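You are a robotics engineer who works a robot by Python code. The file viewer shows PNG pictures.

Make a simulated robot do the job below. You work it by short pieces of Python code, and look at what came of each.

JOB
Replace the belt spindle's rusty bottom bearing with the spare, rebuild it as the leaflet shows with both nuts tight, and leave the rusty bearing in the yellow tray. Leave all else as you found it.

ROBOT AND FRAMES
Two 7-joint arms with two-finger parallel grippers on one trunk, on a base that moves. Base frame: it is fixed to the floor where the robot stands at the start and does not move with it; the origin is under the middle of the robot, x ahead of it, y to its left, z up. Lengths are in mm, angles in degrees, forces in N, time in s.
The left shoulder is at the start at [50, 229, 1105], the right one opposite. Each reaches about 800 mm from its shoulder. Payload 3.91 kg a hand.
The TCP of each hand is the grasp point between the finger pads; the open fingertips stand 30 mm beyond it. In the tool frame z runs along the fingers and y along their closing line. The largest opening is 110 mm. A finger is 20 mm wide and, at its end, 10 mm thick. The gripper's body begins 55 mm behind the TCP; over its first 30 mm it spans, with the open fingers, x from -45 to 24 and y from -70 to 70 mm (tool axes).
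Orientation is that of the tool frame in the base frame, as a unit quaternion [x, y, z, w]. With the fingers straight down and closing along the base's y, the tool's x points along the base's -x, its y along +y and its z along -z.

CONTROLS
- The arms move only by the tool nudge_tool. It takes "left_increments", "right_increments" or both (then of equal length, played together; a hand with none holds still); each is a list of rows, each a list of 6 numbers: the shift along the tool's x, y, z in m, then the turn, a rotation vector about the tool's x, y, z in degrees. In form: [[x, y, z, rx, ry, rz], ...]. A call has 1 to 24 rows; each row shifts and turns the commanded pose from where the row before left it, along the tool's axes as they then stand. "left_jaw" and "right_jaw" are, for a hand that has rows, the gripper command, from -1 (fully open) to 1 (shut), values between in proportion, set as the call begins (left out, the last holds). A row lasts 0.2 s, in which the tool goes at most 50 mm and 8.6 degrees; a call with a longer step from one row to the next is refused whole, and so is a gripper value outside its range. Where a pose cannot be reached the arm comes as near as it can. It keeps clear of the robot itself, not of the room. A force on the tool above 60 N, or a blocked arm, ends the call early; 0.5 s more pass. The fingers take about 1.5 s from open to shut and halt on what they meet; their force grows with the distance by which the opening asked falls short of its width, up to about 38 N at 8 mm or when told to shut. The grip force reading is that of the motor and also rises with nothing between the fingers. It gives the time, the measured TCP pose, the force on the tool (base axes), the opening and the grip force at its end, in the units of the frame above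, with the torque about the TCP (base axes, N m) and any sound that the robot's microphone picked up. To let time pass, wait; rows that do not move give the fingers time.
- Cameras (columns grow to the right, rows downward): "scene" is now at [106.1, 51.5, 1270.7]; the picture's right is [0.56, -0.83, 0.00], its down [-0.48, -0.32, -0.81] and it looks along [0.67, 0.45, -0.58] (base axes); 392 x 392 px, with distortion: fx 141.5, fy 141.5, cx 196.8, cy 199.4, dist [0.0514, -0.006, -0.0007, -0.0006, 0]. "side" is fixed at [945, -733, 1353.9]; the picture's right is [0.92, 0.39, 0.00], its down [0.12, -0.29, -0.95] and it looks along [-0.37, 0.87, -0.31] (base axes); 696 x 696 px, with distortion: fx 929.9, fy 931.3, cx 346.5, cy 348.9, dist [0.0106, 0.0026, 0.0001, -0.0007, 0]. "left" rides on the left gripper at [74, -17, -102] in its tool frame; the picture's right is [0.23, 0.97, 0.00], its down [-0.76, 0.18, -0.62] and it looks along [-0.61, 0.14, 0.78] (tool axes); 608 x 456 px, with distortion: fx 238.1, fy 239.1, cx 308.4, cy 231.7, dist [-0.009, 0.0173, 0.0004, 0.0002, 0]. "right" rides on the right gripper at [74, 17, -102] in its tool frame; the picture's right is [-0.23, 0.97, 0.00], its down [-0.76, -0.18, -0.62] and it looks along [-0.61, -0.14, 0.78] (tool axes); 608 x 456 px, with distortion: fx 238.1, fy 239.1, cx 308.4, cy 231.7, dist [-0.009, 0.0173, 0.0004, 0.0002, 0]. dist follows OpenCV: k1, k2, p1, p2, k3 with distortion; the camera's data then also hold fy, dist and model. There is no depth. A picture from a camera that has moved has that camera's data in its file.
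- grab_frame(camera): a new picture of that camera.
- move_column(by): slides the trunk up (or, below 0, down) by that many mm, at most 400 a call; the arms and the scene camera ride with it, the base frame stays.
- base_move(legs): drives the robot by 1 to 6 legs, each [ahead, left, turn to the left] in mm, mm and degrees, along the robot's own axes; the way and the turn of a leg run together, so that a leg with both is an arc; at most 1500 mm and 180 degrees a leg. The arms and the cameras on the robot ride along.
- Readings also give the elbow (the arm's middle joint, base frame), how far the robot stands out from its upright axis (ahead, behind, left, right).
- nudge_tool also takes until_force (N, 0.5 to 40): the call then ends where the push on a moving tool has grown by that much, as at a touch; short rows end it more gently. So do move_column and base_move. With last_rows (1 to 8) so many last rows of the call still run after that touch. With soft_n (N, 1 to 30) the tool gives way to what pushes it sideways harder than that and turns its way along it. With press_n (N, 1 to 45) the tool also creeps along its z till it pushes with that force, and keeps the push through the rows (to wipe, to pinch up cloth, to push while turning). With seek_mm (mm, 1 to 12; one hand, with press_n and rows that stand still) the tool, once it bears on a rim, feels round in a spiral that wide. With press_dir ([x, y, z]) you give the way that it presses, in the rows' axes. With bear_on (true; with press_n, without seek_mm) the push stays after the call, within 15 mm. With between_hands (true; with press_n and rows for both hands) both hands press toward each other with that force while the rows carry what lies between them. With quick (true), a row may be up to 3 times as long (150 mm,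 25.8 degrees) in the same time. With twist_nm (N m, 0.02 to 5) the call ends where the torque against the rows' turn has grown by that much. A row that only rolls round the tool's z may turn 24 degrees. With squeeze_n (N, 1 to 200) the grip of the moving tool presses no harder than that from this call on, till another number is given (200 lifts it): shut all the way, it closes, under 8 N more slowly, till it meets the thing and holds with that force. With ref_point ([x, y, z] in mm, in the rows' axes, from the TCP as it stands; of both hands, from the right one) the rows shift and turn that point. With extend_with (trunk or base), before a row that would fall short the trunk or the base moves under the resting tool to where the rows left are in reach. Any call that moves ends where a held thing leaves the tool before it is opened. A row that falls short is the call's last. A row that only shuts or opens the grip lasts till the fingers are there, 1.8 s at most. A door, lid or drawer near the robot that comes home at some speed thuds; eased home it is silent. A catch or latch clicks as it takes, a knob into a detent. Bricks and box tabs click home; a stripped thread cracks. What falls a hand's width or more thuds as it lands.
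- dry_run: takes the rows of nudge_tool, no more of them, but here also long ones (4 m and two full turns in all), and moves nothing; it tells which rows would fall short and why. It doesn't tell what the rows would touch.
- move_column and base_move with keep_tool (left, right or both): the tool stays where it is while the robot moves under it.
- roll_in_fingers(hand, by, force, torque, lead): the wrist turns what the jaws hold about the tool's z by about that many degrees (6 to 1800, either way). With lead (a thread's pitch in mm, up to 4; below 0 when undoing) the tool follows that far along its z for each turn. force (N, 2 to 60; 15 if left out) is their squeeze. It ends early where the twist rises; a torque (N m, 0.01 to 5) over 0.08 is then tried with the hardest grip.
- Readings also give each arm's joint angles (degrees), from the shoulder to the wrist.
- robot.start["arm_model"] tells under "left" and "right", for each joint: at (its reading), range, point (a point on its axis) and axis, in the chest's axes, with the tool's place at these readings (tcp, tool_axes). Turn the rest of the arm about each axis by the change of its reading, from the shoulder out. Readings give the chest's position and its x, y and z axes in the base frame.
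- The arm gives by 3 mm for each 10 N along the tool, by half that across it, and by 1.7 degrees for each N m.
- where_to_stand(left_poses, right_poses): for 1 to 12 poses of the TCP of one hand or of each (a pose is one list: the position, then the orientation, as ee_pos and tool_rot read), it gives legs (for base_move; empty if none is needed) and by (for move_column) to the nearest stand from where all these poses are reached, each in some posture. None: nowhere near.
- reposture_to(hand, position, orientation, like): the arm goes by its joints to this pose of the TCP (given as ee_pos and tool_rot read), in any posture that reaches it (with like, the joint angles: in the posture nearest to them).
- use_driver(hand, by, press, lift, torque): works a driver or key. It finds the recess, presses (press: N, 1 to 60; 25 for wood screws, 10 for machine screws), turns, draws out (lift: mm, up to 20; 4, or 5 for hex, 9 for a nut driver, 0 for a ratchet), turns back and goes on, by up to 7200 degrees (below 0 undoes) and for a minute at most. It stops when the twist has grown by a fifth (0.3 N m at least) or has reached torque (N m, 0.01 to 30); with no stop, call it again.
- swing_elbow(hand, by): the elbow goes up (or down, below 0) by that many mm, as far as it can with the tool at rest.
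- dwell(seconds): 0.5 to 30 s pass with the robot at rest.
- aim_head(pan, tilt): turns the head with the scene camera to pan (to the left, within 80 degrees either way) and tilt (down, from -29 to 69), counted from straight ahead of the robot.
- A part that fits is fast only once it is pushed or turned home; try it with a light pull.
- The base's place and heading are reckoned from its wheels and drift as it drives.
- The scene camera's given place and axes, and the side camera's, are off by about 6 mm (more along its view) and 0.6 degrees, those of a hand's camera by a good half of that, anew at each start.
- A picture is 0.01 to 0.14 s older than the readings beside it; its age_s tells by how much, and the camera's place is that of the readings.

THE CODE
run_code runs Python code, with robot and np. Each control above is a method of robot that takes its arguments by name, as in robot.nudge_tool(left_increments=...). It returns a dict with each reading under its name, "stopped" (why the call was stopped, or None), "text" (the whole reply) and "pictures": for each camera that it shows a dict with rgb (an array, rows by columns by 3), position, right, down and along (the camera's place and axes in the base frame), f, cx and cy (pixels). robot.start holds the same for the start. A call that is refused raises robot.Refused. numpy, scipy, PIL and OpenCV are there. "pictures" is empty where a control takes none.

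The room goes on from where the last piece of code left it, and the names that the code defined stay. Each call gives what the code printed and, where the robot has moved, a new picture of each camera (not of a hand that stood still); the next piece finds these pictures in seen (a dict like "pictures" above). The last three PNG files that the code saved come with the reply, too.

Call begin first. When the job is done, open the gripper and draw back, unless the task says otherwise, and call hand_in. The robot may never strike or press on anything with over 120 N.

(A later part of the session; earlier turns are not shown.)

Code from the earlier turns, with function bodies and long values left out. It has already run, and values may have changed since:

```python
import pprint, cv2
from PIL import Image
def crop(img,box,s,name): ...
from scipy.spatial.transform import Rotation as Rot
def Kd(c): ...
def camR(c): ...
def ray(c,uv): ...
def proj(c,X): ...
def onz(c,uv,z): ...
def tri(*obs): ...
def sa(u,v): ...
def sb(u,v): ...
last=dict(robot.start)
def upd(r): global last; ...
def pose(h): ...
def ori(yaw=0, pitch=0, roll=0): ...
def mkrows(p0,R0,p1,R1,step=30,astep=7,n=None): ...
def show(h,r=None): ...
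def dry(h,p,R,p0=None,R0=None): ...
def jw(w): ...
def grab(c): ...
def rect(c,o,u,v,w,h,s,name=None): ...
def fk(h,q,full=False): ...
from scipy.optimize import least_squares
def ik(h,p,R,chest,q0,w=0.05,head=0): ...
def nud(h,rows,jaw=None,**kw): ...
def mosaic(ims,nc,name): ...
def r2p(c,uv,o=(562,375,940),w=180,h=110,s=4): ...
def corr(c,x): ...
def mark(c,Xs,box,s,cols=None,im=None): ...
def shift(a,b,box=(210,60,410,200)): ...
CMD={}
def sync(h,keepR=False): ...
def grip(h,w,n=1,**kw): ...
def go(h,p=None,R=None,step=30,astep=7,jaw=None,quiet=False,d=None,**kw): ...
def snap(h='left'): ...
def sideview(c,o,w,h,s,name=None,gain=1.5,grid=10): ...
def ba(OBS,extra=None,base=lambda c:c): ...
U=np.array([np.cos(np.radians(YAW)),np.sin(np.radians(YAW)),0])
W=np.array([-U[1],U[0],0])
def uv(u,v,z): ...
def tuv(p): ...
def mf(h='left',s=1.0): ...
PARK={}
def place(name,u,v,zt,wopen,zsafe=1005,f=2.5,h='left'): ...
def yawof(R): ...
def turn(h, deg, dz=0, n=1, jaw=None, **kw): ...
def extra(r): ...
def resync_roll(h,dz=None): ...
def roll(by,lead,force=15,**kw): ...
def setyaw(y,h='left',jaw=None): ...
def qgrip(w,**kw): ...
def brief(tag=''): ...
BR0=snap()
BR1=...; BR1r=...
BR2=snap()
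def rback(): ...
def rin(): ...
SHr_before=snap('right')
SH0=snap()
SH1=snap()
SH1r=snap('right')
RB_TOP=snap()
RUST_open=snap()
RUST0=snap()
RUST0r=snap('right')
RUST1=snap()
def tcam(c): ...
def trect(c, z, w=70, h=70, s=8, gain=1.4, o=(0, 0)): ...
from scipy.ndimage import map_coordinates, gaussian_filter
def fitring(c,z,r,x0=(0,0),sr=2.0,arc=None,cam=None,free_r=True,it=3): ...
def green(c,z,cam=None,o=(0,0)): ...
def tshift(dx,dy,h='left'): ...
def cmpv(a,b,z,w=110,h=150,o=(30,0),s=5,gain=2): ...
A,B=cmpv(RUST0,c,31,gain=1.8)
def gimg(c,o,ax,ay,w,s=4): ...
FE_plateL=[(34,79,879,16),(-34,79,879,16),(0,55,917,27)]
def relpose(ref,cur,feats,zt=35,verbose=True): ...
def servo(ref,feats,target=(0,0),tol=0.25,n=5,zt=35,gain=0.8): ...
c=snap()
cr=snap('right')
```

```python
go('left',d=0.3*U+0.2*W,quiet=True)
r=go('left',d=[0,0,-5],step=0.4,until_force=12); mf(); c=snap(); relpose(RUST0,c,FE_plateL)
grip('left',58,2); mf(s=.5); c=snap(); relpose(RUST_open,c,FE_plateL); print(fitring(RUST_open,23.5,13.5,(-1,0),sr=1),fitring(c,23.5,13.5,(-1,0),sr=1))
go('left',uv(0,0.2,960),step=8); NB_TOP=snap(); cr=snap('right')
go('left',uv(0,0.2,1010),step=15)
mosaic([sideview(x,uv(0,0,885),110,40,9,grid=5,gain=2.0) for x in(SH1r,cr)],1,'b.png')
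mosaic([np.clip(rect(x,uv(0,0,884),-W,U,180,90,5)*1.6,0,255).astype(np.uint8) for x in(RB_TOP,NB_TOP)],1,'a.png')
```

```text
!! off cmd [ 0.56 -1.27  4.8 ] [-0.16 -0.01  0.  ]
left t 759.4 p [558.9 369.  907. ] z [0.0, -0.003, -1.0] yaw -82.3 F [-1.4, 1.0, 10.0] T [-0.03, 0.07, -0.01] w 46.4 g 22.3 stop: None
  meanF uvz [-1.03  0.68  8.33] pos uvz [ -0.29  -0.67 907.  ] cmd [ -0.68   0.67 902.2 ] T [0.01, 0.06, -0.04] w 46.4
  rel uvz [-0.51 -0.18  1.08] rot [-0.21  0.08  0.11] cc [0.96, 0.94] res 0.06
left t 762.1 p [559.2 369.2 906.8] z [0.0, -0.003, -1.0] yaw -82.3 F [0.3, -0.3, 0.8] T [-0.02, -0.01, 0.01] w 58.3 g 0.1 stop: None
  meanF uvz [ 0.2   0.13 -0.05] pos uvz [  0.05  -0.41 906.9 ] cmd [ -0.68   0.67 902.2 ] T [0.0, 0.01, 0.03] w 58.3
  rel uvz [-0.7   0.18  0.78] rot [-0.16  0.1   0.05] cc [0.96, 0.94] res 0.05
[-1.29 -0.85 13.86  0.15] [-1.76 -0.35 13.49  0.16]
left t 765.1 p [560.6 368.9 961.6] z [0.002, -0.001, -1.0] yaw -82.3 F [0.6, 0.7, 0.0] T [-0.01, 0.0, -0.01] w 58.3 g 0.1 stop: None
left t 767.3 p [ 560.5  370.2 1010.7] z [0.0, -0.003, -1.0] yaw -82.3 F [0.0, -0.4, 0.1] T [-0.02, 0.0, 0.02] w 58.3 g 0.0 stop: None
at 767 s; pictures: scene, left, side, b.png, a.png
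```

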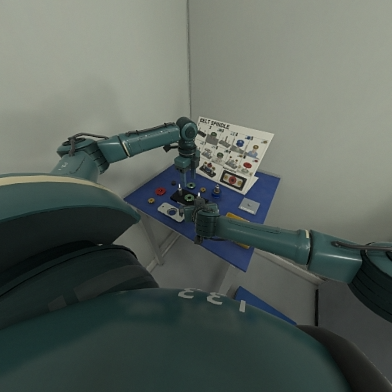

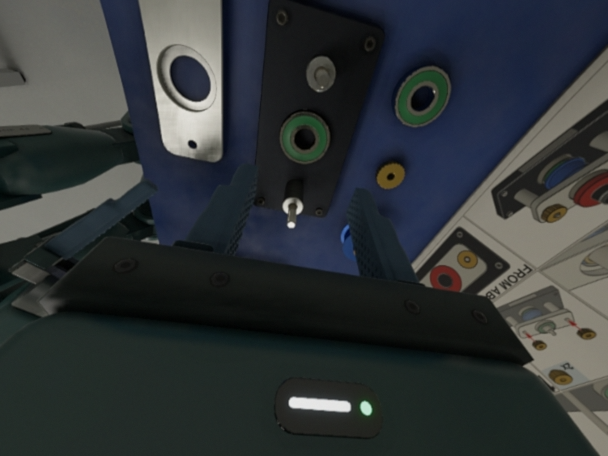

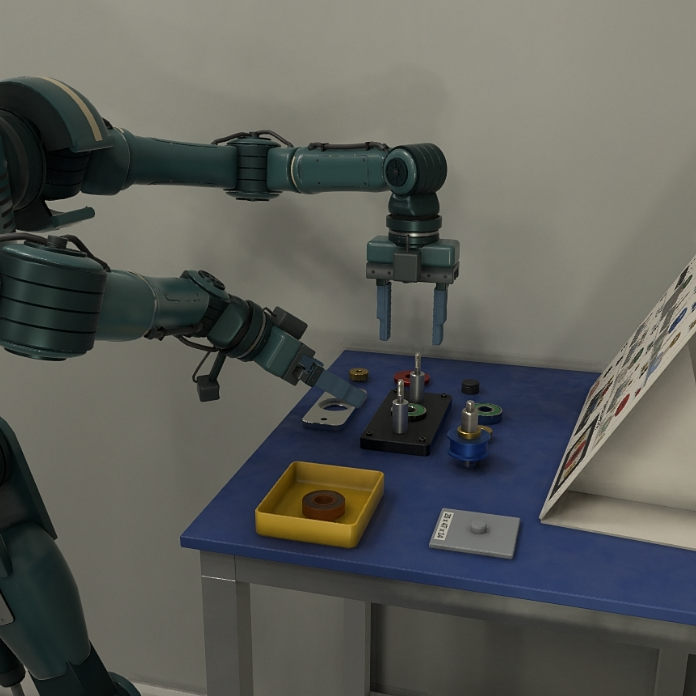

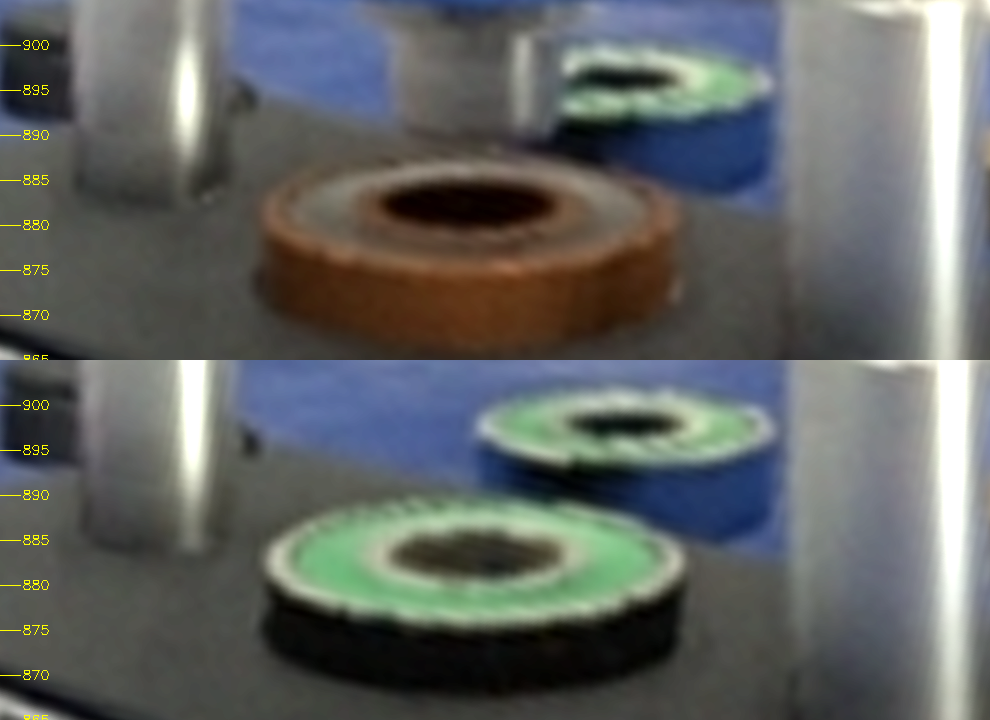

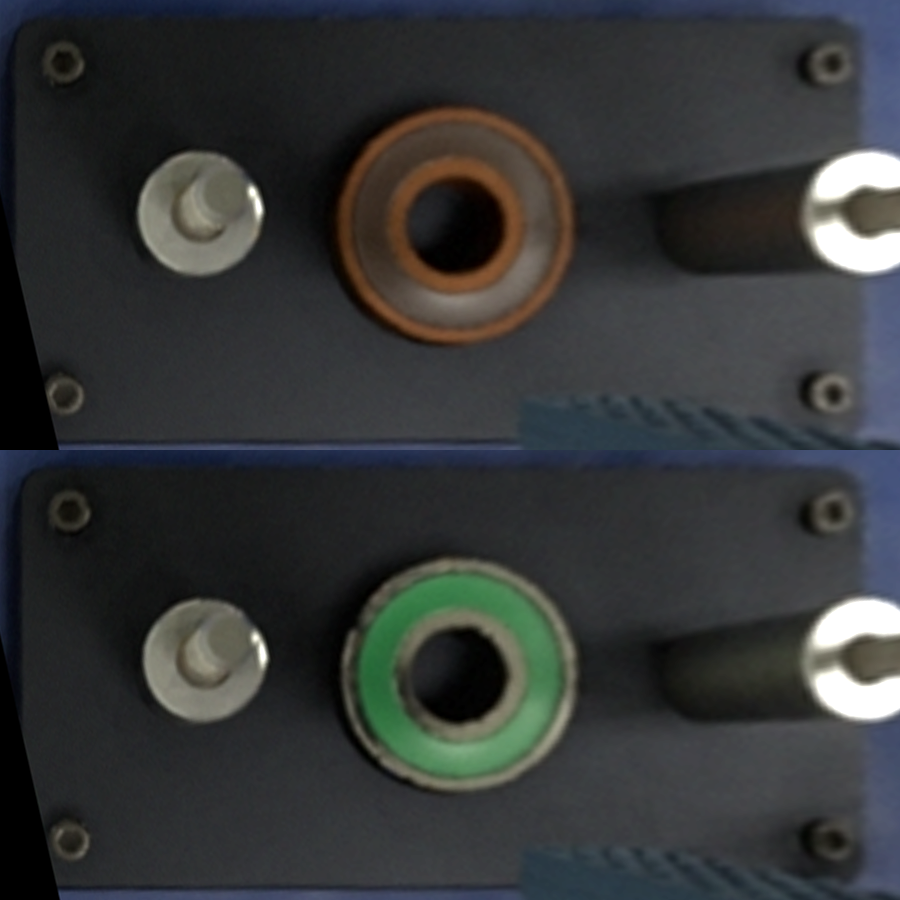

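```python
rback()
pk=PARK['shaft']; print(tuv(pk['cmd'][0]))
go('left',uv(95,-100,1010),jaw=jw(40),step=20)
go('left',uv(95,-100,985),step=10); c=snap()
FE_sh=[(34,-79,879,16),(100,-20,874,36),(0,-55,917,27),(95,-100,944,14)]
relpose(pk['up'],c,FE_sh)
go('left',uv(95,-100,943),step=3,until_force=3)
c,d=servo(pk['open2'],FE_sh,tol=0.3,zt=20)
mosaic([x['rgb'][100:280,200:420].repeat(3,0).repeat(3,1) for x in(pk['open2'],c)],2,'a.png')
```

```text
right t 769.4 p [ 449.4  130.5 1030.6] z [0.524, 0.629, -0.574] yaw 50.2 F [0.1, 0.3, -0.1] T [-0.02, 0.0, -0.01] w 109.9 g 0.1 stop: None
[  95.  -100.   942.6]
left t 771.4 p [ 666.6  283.3 1010. ] z [-0.004, -0.005, -1.0] yaw -82.1 F [-0.3, 0.3, 0.1] T [0.0, 0.02, 0.01] w 40.1 g 0.0 stop: None
left t 772.5 p [668.3 284.2 985.7] z [-0.002, -0.006, -1.0] yaw -82.5 F [-0.9, 0.0, 0.4] T [-0.04, 0.0, 0.02] w 40.1 g 0.1 stop: None
  rel uvz [ 0.6   0.19 -5.66] rot [ 0.    0.16 -0.1 ] cc [0.96, 0.87, 0.96, 0.95] res 0.22
left t 776.1 p [668.  283.3 943.2] z [-0.002, -0.006, -1.0] yaw -82.5 F [0.3, 0.9, 1.3] T [-0.01, 0.02, 0.03] w 40.1 g 0.0 stop: None
  rel uvz [ 0.   -0.1   1.76] rot [ 0.15 -0.02  0.11] cc [0.97, 0.98, 0.95, 0.98] res 0.11
at 777 s; pictures: scene, right, left, side, a.png
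```

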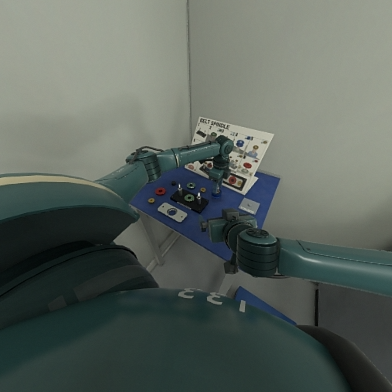

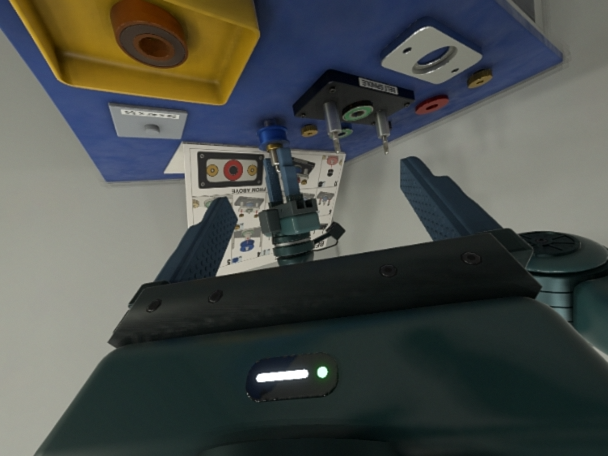

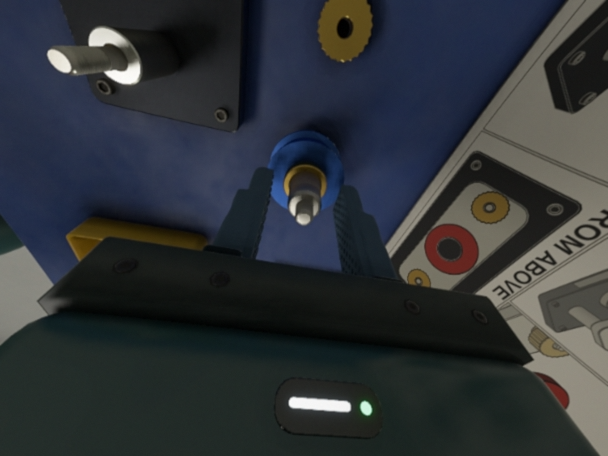

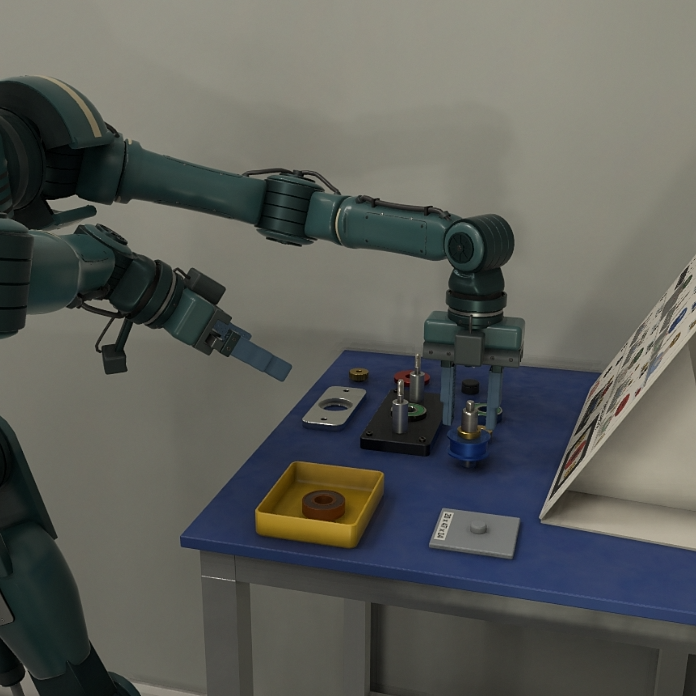

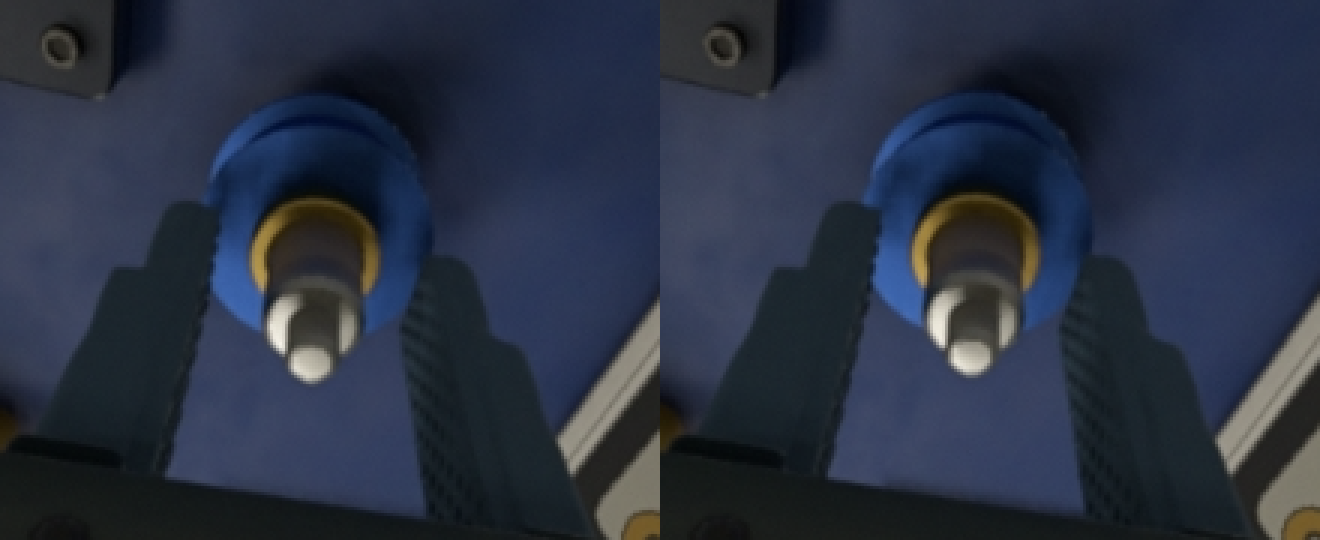

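```python
go('left',d=[0,0,-1.5],quiet=True); c,d=servo(pk['open2'],FE_sh,tol=0.35,zt=20)
grip('left',26); grip('left',None,squeeze_n=35); mf(s=.5); c=snap(); relpose(pk['held'],c,FE_sh[:3])
r=go('left',d=[0,0,12],step=1.5,until_force=8); mf(s=.5)
go('left',uv(95,-100,1045),step=12)
go('left',uv(0,0,1045),step=12); rin()
go('left',uv(0,0,990),step=8)
go('left',uv(0,0,972),step=3,until_force=3); mf(s=.5)
FE_L=[(34,79,879,16),(-34,79,879,16),(0,55,917,27)]
relpose(SH0,SH1,FE_L,zt=80)
c=snap(); relpose(SH0,c,FE_L,zt=80); cr=snap('right')
mosaic([sideview(x,uv(0,0,905),110,70,7,grid=5,gain=2.0) for x in(SH1r,cr)],2,'b.png')
mosaic([x['rgb'][100:280,200:420].repeat(3,0).repeat(3,1) for x in(SH1,c)],2,'a.png')
```

```text
rel uvz [ 0.77  0.31 -0.2 ] rot [0.14 0.01 0.17] cc [0.98, 0.95, 0.95, 0.98] res 0.14
  rel uvz [-0.08 -0.03 -0.19] rot [0.12 0.03 0.05] cc [0.98, 0.98, 0.97, 0.99] res 0.08
left t 779.3 p [667.3 282.3 942.5] z [-0.005, -0.006, -1.0] yaw -82.3 F [-0.3, 0.1, -0.3] T [0.01, 0.01, 0.0] w 25.3 g 0.1 stop: None
left t 779.9 p [667.3 282.3 942.6] z [-0.004, -0.005, -1.0] yaw -82.3 F [0.0, -1.1, 0.4] T [0.01, 0.01, 0.02] w 18.4 g 37.8 stop: None
  meanF uvz [0.14 0.08 0.18] pos uvz [  95.51 -101.11  942.6 ] cmd [  94.38 -100.25  941.5 ] T [0.04, 0.0, -0.04] w 18.4
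  rel uvz [-0.16 -0.14  0.72] rot [0.01 0.07 0.06] cc [0.98, 0.98, 0.97] res 0.04
left t 782.8 p [668.7 282.4 952.8] z [-0.004, -0.005, -1.0] yaw -82.3 F [-0.4, -0.6, -2.8] T [0.02, -0.03, 0.02] w 18.4 g 38.0 stop: None
  meanF uvz [ 0.19  0.35 -2.59] pos uvz [  96.93 -101.1   952.7 ] cmd [  94.38 -100.25  953.5 ] T [-0.03, 0.0, 0.0] w 18.4
left t 785.3 p [ 666.9  282.4 1046.3] z [-0.005, -0.006, -1.0] yaw -82.3 F [0.1, -0.2, -2.3] T [-0.04, 0.0, -0.02] w 18.4 g 38.1 stop: None
left t 788.3 p [ 561.2  368.5 1045.6] z [-0.002, -0.006, -1.0] yaw -82.3 F [-0.7, 0.2, -2.7] T [0.0, 0.01, -0.01] w 18.4 g 38.2 stop: None
right t 790.9 p [484.  255.6 960.1] z [0.525, 0.628, -0.575] yaw 50.1 F [0.5, -0.3, 0.3] T [-0.02, -0.01, 0.03] w 109.9 g 0.0 stop: None
left t 792.8 p [561.2 369.1 989.3] z [-0.002, -0.006, -1.0] yaw -82.3 F [-0.8, 0.3, -2.9] T [-0.03, -0.04, 0.0] w 18.4 g 38.8 stop: None
left t 794.3 p [560.2 369.  970.8] z [-0.002, -0.006, -1.0] yaw -82.3 F [0.1, -0.1, -3.9] T [-0.02, -0.02, -0.03] w 18.4 g 37.5 stop: None
  meanF uvz [ 0.09 -0.35 -3.13] pos uvz [  0.98  -0.94 970.9 ] cmd [  0.   0. 972.] T [0.02, -0.03, 0.01] w 18.4
  rel uvz [ 0.91 -0.97 22.1 ] rot [-0.01 -0.01  0.01] cc [0.9, 0.95] res 0.0
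  rel uvz [ 1.64 -1.33 18.17] rot [ 0.02 -0.02 -0.  ] cc [0.92, 0.94] res 0.02
at 796 s; pictures: scene, right, left, side, b.png, a.png
```

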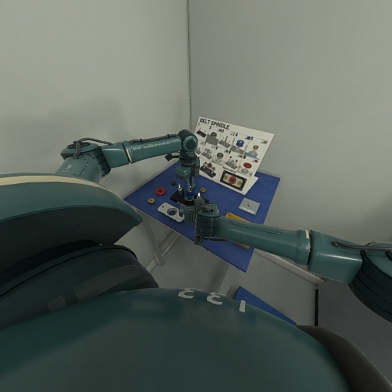

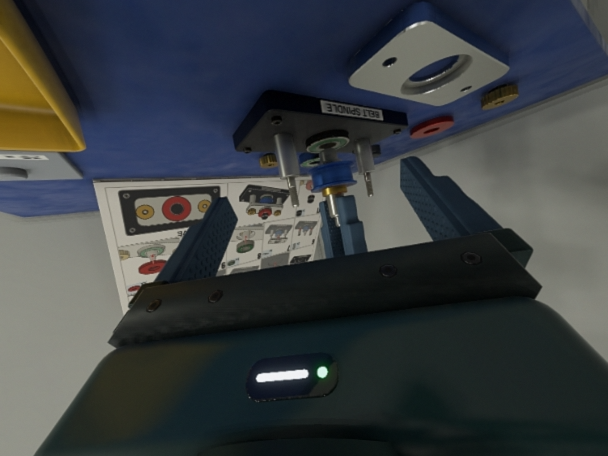

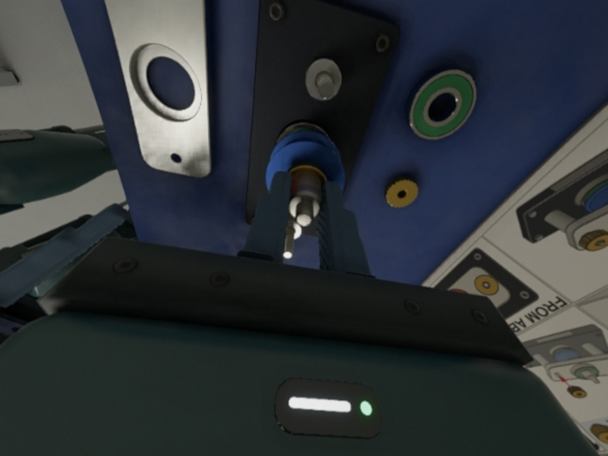

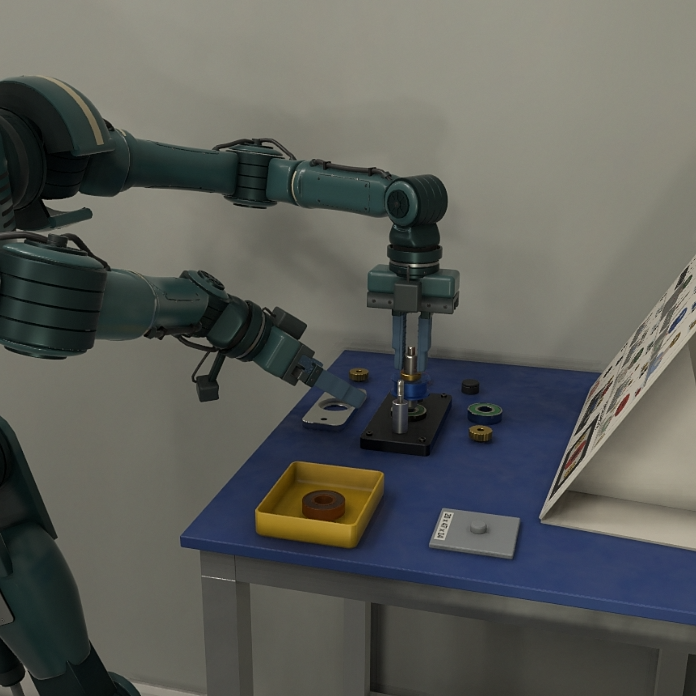

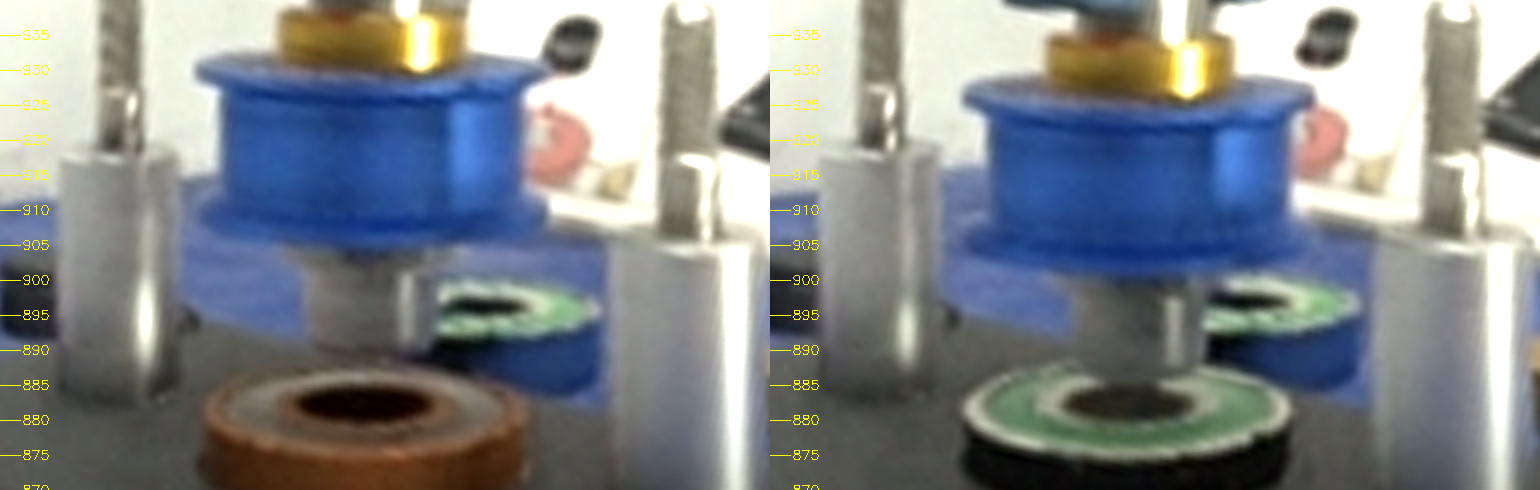

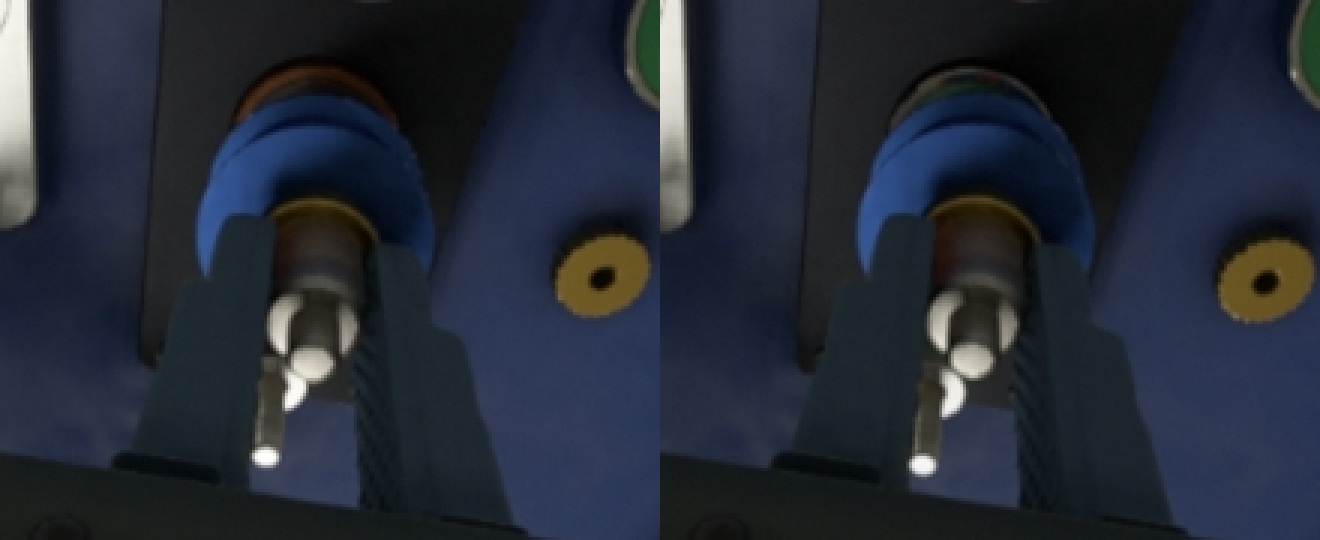

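```python
FE_L2=FE_L+[(100,-20,874,36),(95,55,873.5,50),(-108,20-55,871.5,16)]
go('left',d=[0,0,-2],quiet=True)
c,d=servo(SH0,FE_L2,tol=0.25,zt=80,n=6)
cr=snap('right'); a=sideview(cr,uv(0,0,905),110,70,7,grid=5,gain=2.0)
r=go('left',d=[0,0,-8],step=0.5,until_force=4); mf(s=.5); c=snap(); relpose(SH0,c,FE_L2,zt=80)
b=sideview(snap('right'),uv(0,0,905),110,70,7,grid=5,gain=2.0); mosaic([a,b],2,'b.png')
```

```text
!! off cmd [ 3.1 -0.6 -1. ] [-0.33  0.14  0.  ]
  rel uvz [ 1.42 -1.06 16.07] rot [0.23 0.12 0.17] cc [0.93, 0.95, 0.95, 0.96, 0.99] res 0.05
  rel uvz [ 0.16 -0.65 16.08] rot [0.25 0.14 0.14] cc [0.93, 0.96, 0.96, 0.96, 0.98] res 0.09
  rel uvz [-0.08  0.2  16.  ] rot [0.26 0.12 0.16] cc [0.92, 0.95, 0.96, 0.97, 0.98] res 0.11
left t 802.6 p [559.5 370.9 961.9] z [-0.005, -0.006, -1.0] yaw -82.5 F [0.3, -0.5, -2.5] T [0.02, 0.0, 0.01] w 18.4 g 38.0 stop: None
  meanF uvz [-0.13  0.04 -2.69] pos uvz [  0.67   1.22 961.9 ] cmd [ -1.26   1.37 962.  ] T [0.01, 0.01, 0.0] w 18.4
  rel uvz [-0.41  0.14  8.51] rot [0.26 0.12 0.15] cc [0.93, 0.96, 0.95, 0.97, 0.98] res 0.06
at 804 s; pictures: scene, left, side, b.png
```

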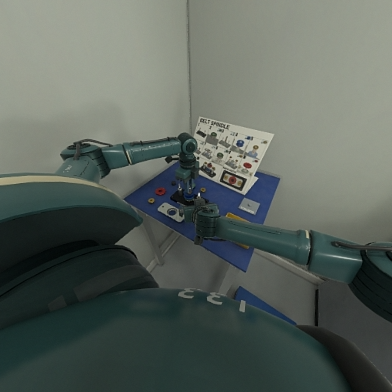

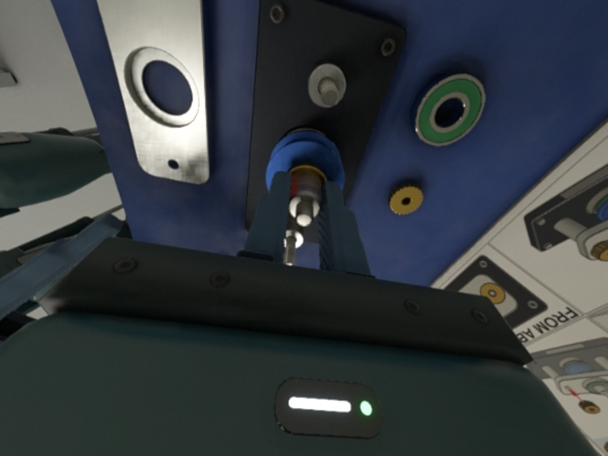

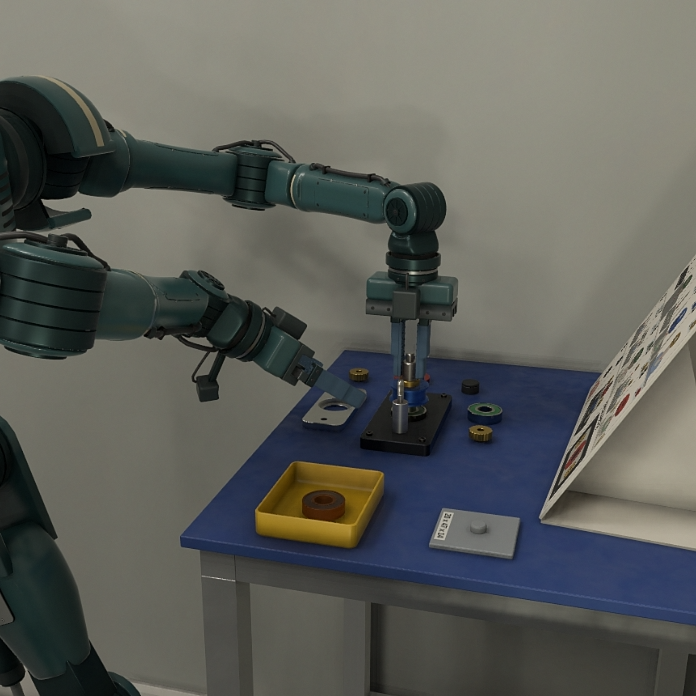

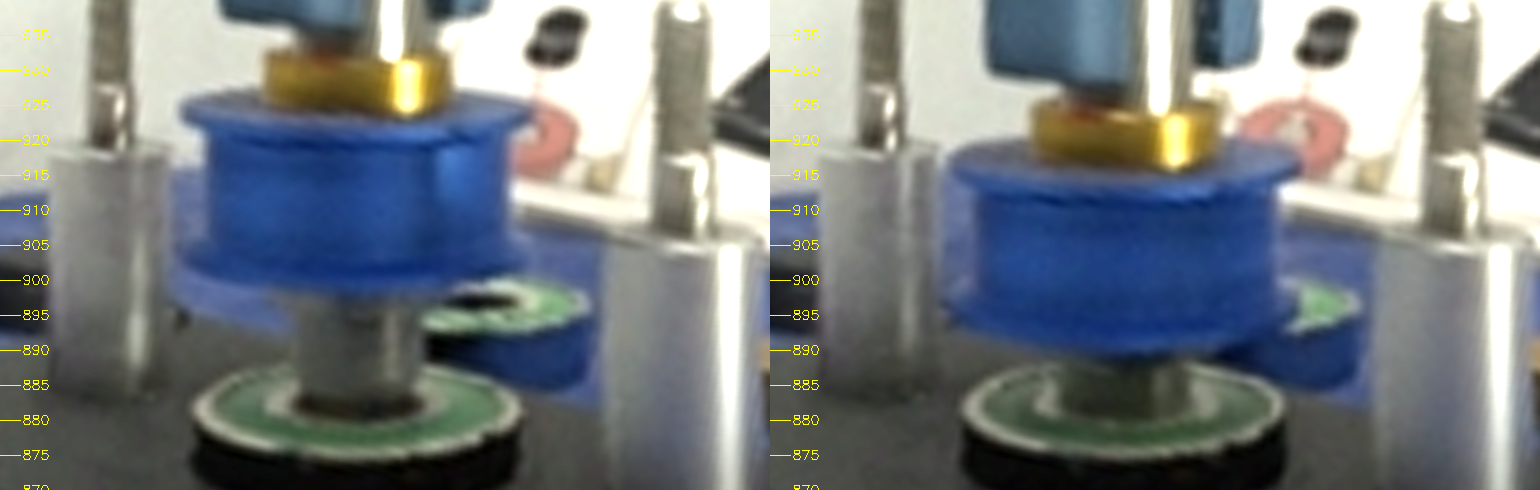

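```python
r=go('left',d=[0,0,-12],step=0.55,until_force=6); mf(s=.5); c=snap(); d,_=relpose(SH0,c,FE_L2,zt=80)
if d[2]<1.5:
    grip('left',34,2); mf(s=.5)
    go('left',d=[0,0,50],step=6); SH_TOP2=snap(); cr=snap('right'); print(SH_TOP2['cmd'][0])
    mosaic([sideview(x,uv(0,0,912),130,100,6,grid=5,gain=1.6) for x in(BR1r,SHr_before,cr)],3,'b.png')
```

```text
>> stopped in row 22 (left hand): the force on the tool changed by as much as was asked; the commanded pose now lies on the row's line, as far along as the tool got
left t 809.2 p [560.1 369.4 953.4] z [-0.005, -0.006, -1.0] yaw -82.5 F [-0.2, 0.1, -2.0] T [0.01, 0.0, 0.04] w 18.4 g 38.2 stop: stopped in row 22 (left hand): the force on the tool changed by as much as was asked; the commanded pose now lies on the row's line, as far along as the tool got
  meanF uvz [ 0.1  -0.37 -2.14] pos uvz [  0.95  -0.43 953.4 ] cmd [ -1.26   1.37 953.4 ] T [-0.02, 0.01, -0.01] w 18.4
  rel uvz [ 0.   -0.05  0.68] rot [0.28 0.09 0.15] cc [0.93, 0.96, 0.95, 0.96, 0.99] res 0.09
left t 810.9 p [560.3 369.4 953.5] z [-0.005, -0.006, -1.0] yaw -82.5 F [-0.3, 0.7, -0.1] T [-0.03, 0.01, -0.05] w 34.7 g 0.0 stop: None
  meanF uvz [-0.09  0.04  0.07] pos uvz [  1.05  -0.44 953.4 ] cmd [ -1.26   1.37 953.4 ] T [0.03, 0.0, -0.01] w 34.7
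  !! off cmd [ 1.93 -2.89  0.8 ] [-0.42  0.22  0.  ]
left t 813.6 p [ 559.6  368.  1004.2] z [-0.004, -0.007, -1.0] yaw -82.3 F [-0.2, 0.0, -0.2] T [0.01, 0.0, 0.05] w 34.7 g 0.1 stop: None
[ 557.67  370.89 1003.4 ]
at 815 s; pictures: scene, left, side
```

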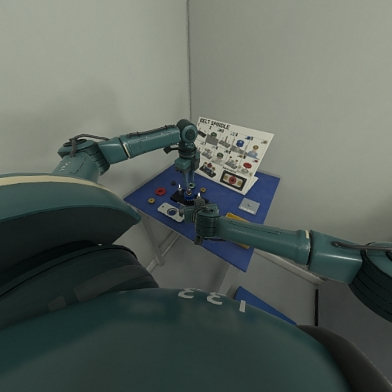

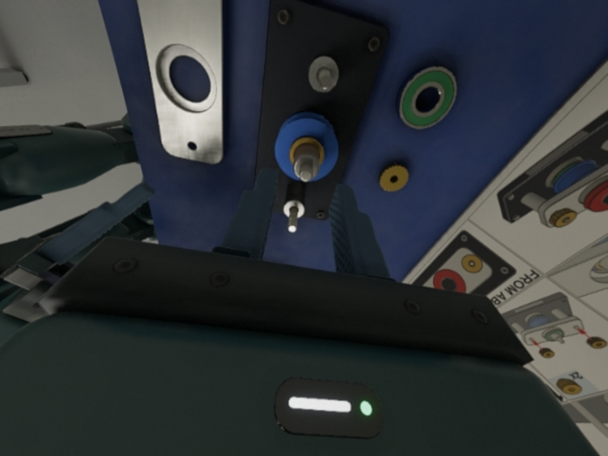

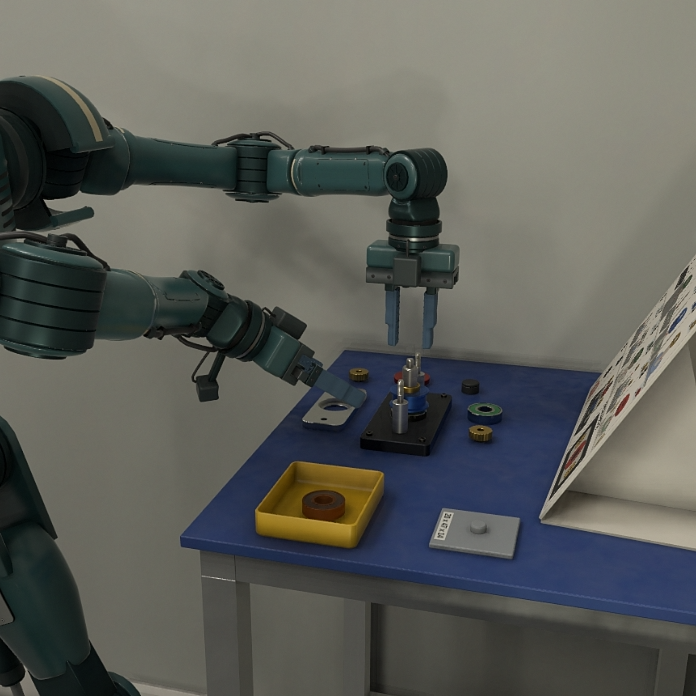

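```python
mosaic([sideview(x,uv(0,0,912),130,100,6,grid=5,gain=1.6) for x in(SHr_before,cr)],2,'b.png')
CMD['left']=(CMD['left'][0]+1.3*U-1.4*W,CMD['left'][1])
rback()
pk=PARK['bridge']
go('left',uv(-108,20,1005),jaw=jw(72),step=20)
go('left',uv(-108,20,918),step=12); c=snap()
FE_br=[(-108,75,871.5,16),(-108,-35,871.5,16),(-108,20,865,44),(-34,79,879,16)]
relpose(pk['up'],c,FE_br)
go('left',uv(-108,20,896),step=3,until_force=3)
c,d=servo(pk['open'],FE_br,tol=0.35,zt=25); print(last['left_elbow'])
```

```text
right t 816.6 p [ 450.6  129.4 1029.3] z [0.522, 0.63, -0.575] yaw 50.3 F [0.0, 0.5, 0.6] T [0.0, -0.01, 0.0] w 109.9 g 0.0 stop: None
  !! off cmd [ 2.41 -0.55  2.1 ] [-0.25  0.06 -0.08]
left t 818.2 p [ 451.8  374.5 1007.1] z [-0.001, -0.004, -1.0] yaw -82.4 F [0.9, -0.4, 0.5] T [0.01, 0.01, -0.02] w 72.5 g 0.0 stop: None
left t 820.2 p [450.4 375.  917.5] z [-0.003, -0.003, -1.0] yaw -82.4 F [-0.2, 0.0, 0.6] T [0.02, -0.01, 0.01] w 72.5 g 0.1 stop: None
  rel uvz [ 1.46 -0.55  0.33] rot [0.02 0.   0.09] cc [0.98, 0.99, 0.96, 0.95] res 0.07
left t 822.6 p [449.4 374.3 895.8] z [-0.004, -0.005, -1.0] yaw -82.3 F [-0.2, 0.7, 0.3] T [0.0, 0.01, 0.01] w 72.5 g 0.1 stop: None
  rel uvz [ 0.16 -0.38  2.61] rot [0.06 0.11 0.09] cc [0.99, 0.58, 0.97, 0.96] res 0.15
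  rel uvz [ 0.22 -0.33  2.77] rot [0.04 0.09 0.09] cc [0.99, 0.58, 0.97, 0.96] res 0.13
[193.5, 494.8, 1185.6]
at 824 s; pictures: scene, right, left, side, b.png
```

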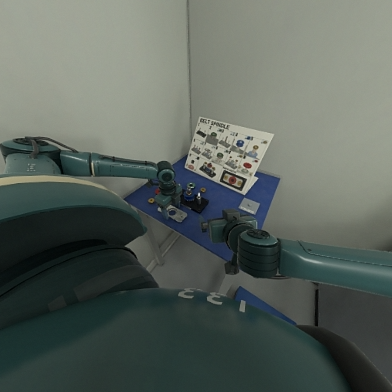

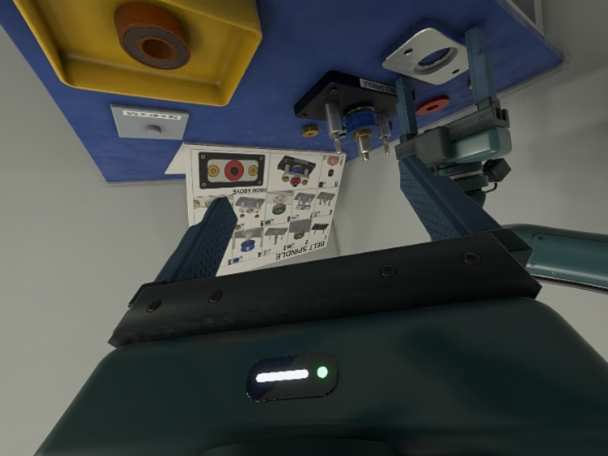

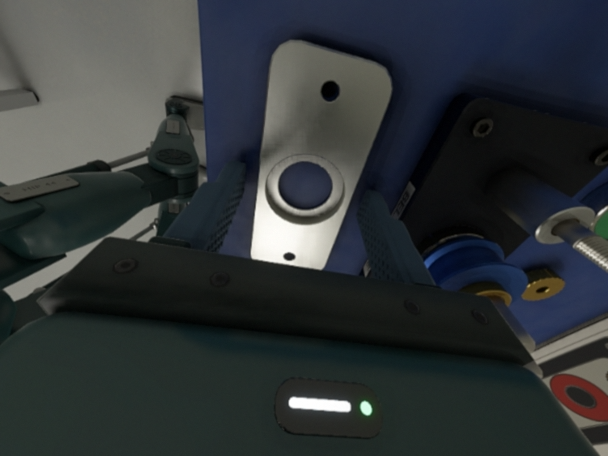

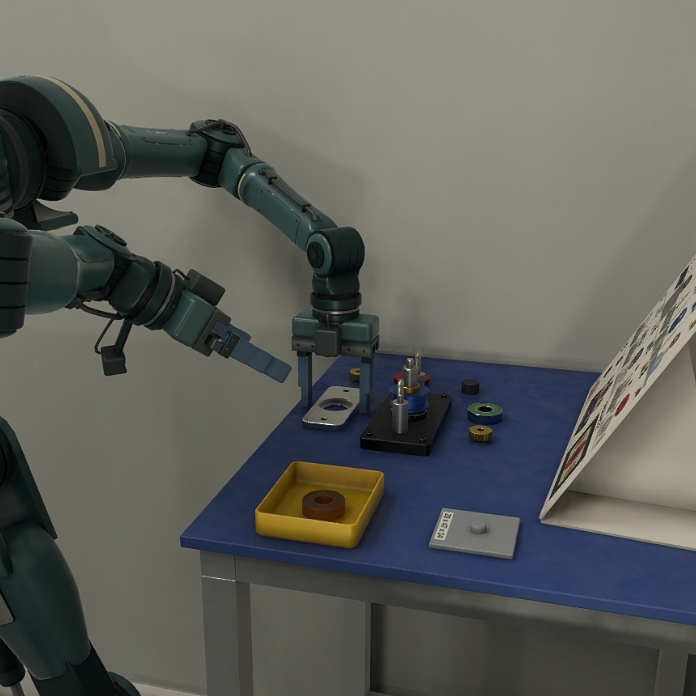

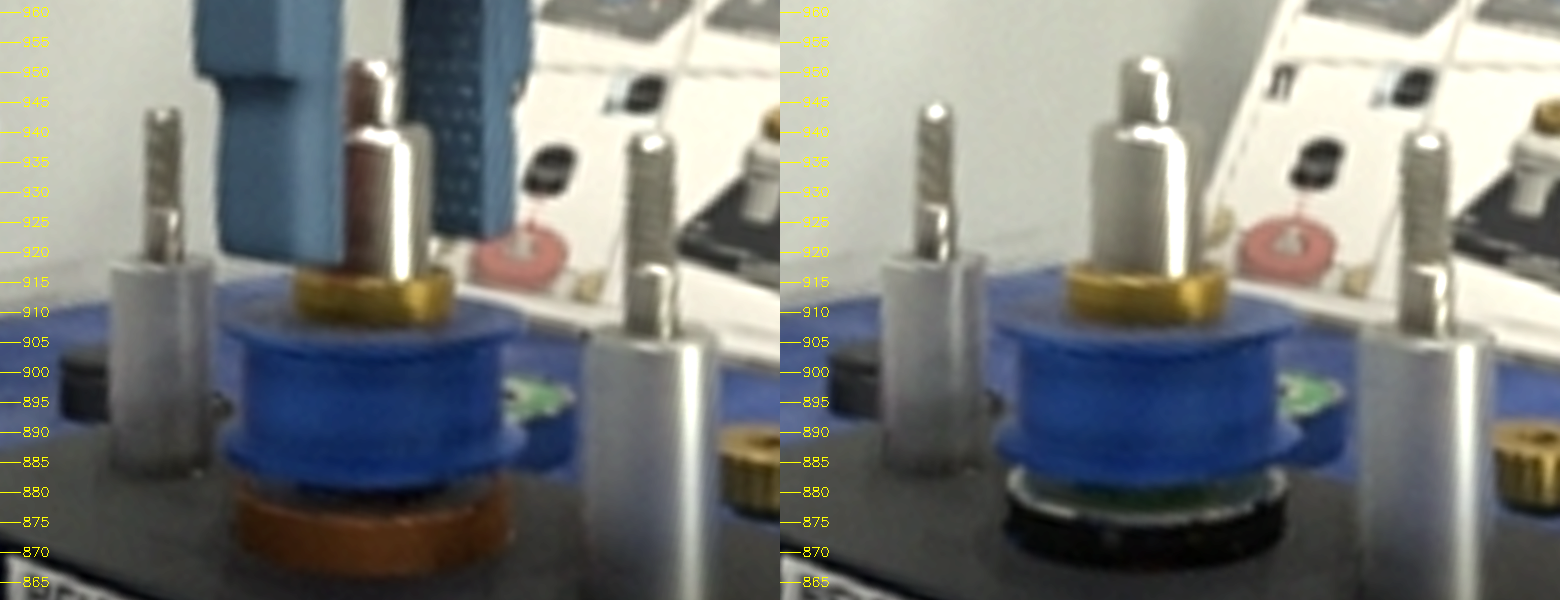

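```python
go('left',d=[0,0,-2.4],quiet=True); c,d=servo(pk['open'],FE_br,tol=0.4,zt=25)
grip('left',None,squeeze_n=30); mf(s=.5); c=snap(); relpose(pk['held'],c,FE_br[:3],zt=25)
go('left',d=[0,0,12],step=2,until_force=8)
go('left',uv(-108,20,1008),step=12)
go('left',uv(0,0,1008),step=12); rin()
go('left',uv(0,0,996),step=4)
go('left',uv(0,0,983),step=1.5,until_force=3); mf(s=.5)
c=snap(); cr=snap('right')
def inhand(ref,cur,feats,zt=25):
    # feats in the tool frame (x,y,z,size); returns where the part sits now relative to the reference, in uv axes
    a=dict(ref); b=dict(cur); b['cmd']=a['cmd']; p,R=a['cmd']
    fs=[(*tuv(p+R.apply(f[:3])),f[3]) for f in feats]; d,rot=relpose(a,b,fs,zt,verbose=False); print('  part in hand uvz',-d,'rot',-rot); return -d,-rot
FH_br=[(54,0,21,12),(-56,0,21,11),(68,24,21,14),(68,-24,21,14)]
inhand(BR1,c,FH_br); inhand(BR2,BR1,FH_br); inhand(BR0,BR1,FH_br[2:])
FE_B=[(34,79,879,16),(-34,79,879,16),(100,-20,874,36),(95,55,873.5,50)]
relpose(BR0,BR1,FE_B,zt=33); relpose(BR0,c,FE_B,zt=33)
mosaic([sideview(x,uv(0,0,945),170,50,7,grid=5,gain=1.5) for x in(BR1r,cr)],1,'b.png')
mosaic([trect(x,21,80,170,5) for x in(BR0,BR1,c)],3,'a.png')
```

```text
rel uvz [ 0.22 -0.25  0.3 ] rot [0.06 0.12 0.08] cc [0.99, 0.95, 0.97, 0.96] res 0.12
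left t 825.9 p [450.1 374.9 894.2] z [-0.003, -0.003, -1.0] yaw -82.3 F [0.2, -0.6, 0.0] T [-0.06, 0.02, 0.02] w 57.5 g 30.5 stop: None
  meanF uvz [0.22 0.03 0.09] pos uvz [-107.32   19.76  894.2 ] cmd [-108.13   20.3   893.6 ] T [-0.04, 0.03, 0.0] w 57.9
  rel uvz [ 0.1  -0.37  0.47] rot [0.02 0.15 0.12] cc [0.99, 0.86, 0.96] res 0.18
left t 828.5 p [450.7 375.3 905.6] z [-0.003, -0.003, -1.0] yaw -82.3 F [1.0, 0.3, -2.3] T [-0.01, -0.02, 0.01] w 57.9 g 30.0 stop: None
left t 830.7 p [ 450.5  373.9 1008.4] z [-0.003, -0.003, -1.0] yaw -82.3 F [0.4, -0.1, -2.0] T [0.01, 0.0, 0.02] w 57.9 g 29.9 stop: None
left t 833.2 p [ 560.3  368.8 1007.9] z [-0.003, -0.003, -1.0] yaw -82.3 F [0.3, 0.5, -1.3] T [-0.01, -0.01, 0.01] w 57.9 g 29.6 stop: None
right t 835.5 p [484.1 254.9 959. ] z [0.526, 0.627, -0.574] yaw 50.0 F [-0.1, -0.8, -0.1] T [0.05, 0.01, -0.02] w 109.9 g 0.0 stop: None
left t 836.6 p [557.9 369.2 996.7] z [-0.003, -0.003, -1.0] yaw -82.3 F [-0.2, -0.2, -1.6] T [0.02, 0.02, 0.0] w 57.9 g 29.7 stop: None
left t 838.9 p [560.1 370.1 983.2] z [-0.003, -0.003, -1.0] yaw -82.3 F [0.6, -0.2, -2.8] T [0.05, -0.05, 0.01] w 57.9 g 29.7 stop: None
  meanF uvz [-0.06 -0.03 -2.14] pos uvz [  0.57  -0.28 983.6 ] cmd [  0.   0. 983.] T [0.01, -0.01, -0.02] w 57.9
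  part in hand uvz [-0.14  0.29 -0.69] rot [-0.04 -0.25 -0.13]
  part in hand uvz [-0.06 -0.    0.15] rot [-0.06  0.21 -0.04]
  part in hand uvz [ 0.01 -0.12  0.76] rot [-0.    0.01 -0.13]
  rel uvz [-0.35  0.25 30.62] rot [0.02 0.03 0.09] cc [0.91, 0.95, 0.96] res 0.06
  rel uvz [ 0.03  0.28 34.06] rot [ 0.03 -0.02  0.21] cc [0.91, 0.94, 0.95] res 0.06
at 840 s; pictures: scene, right, left, side, b.png, a.png
```

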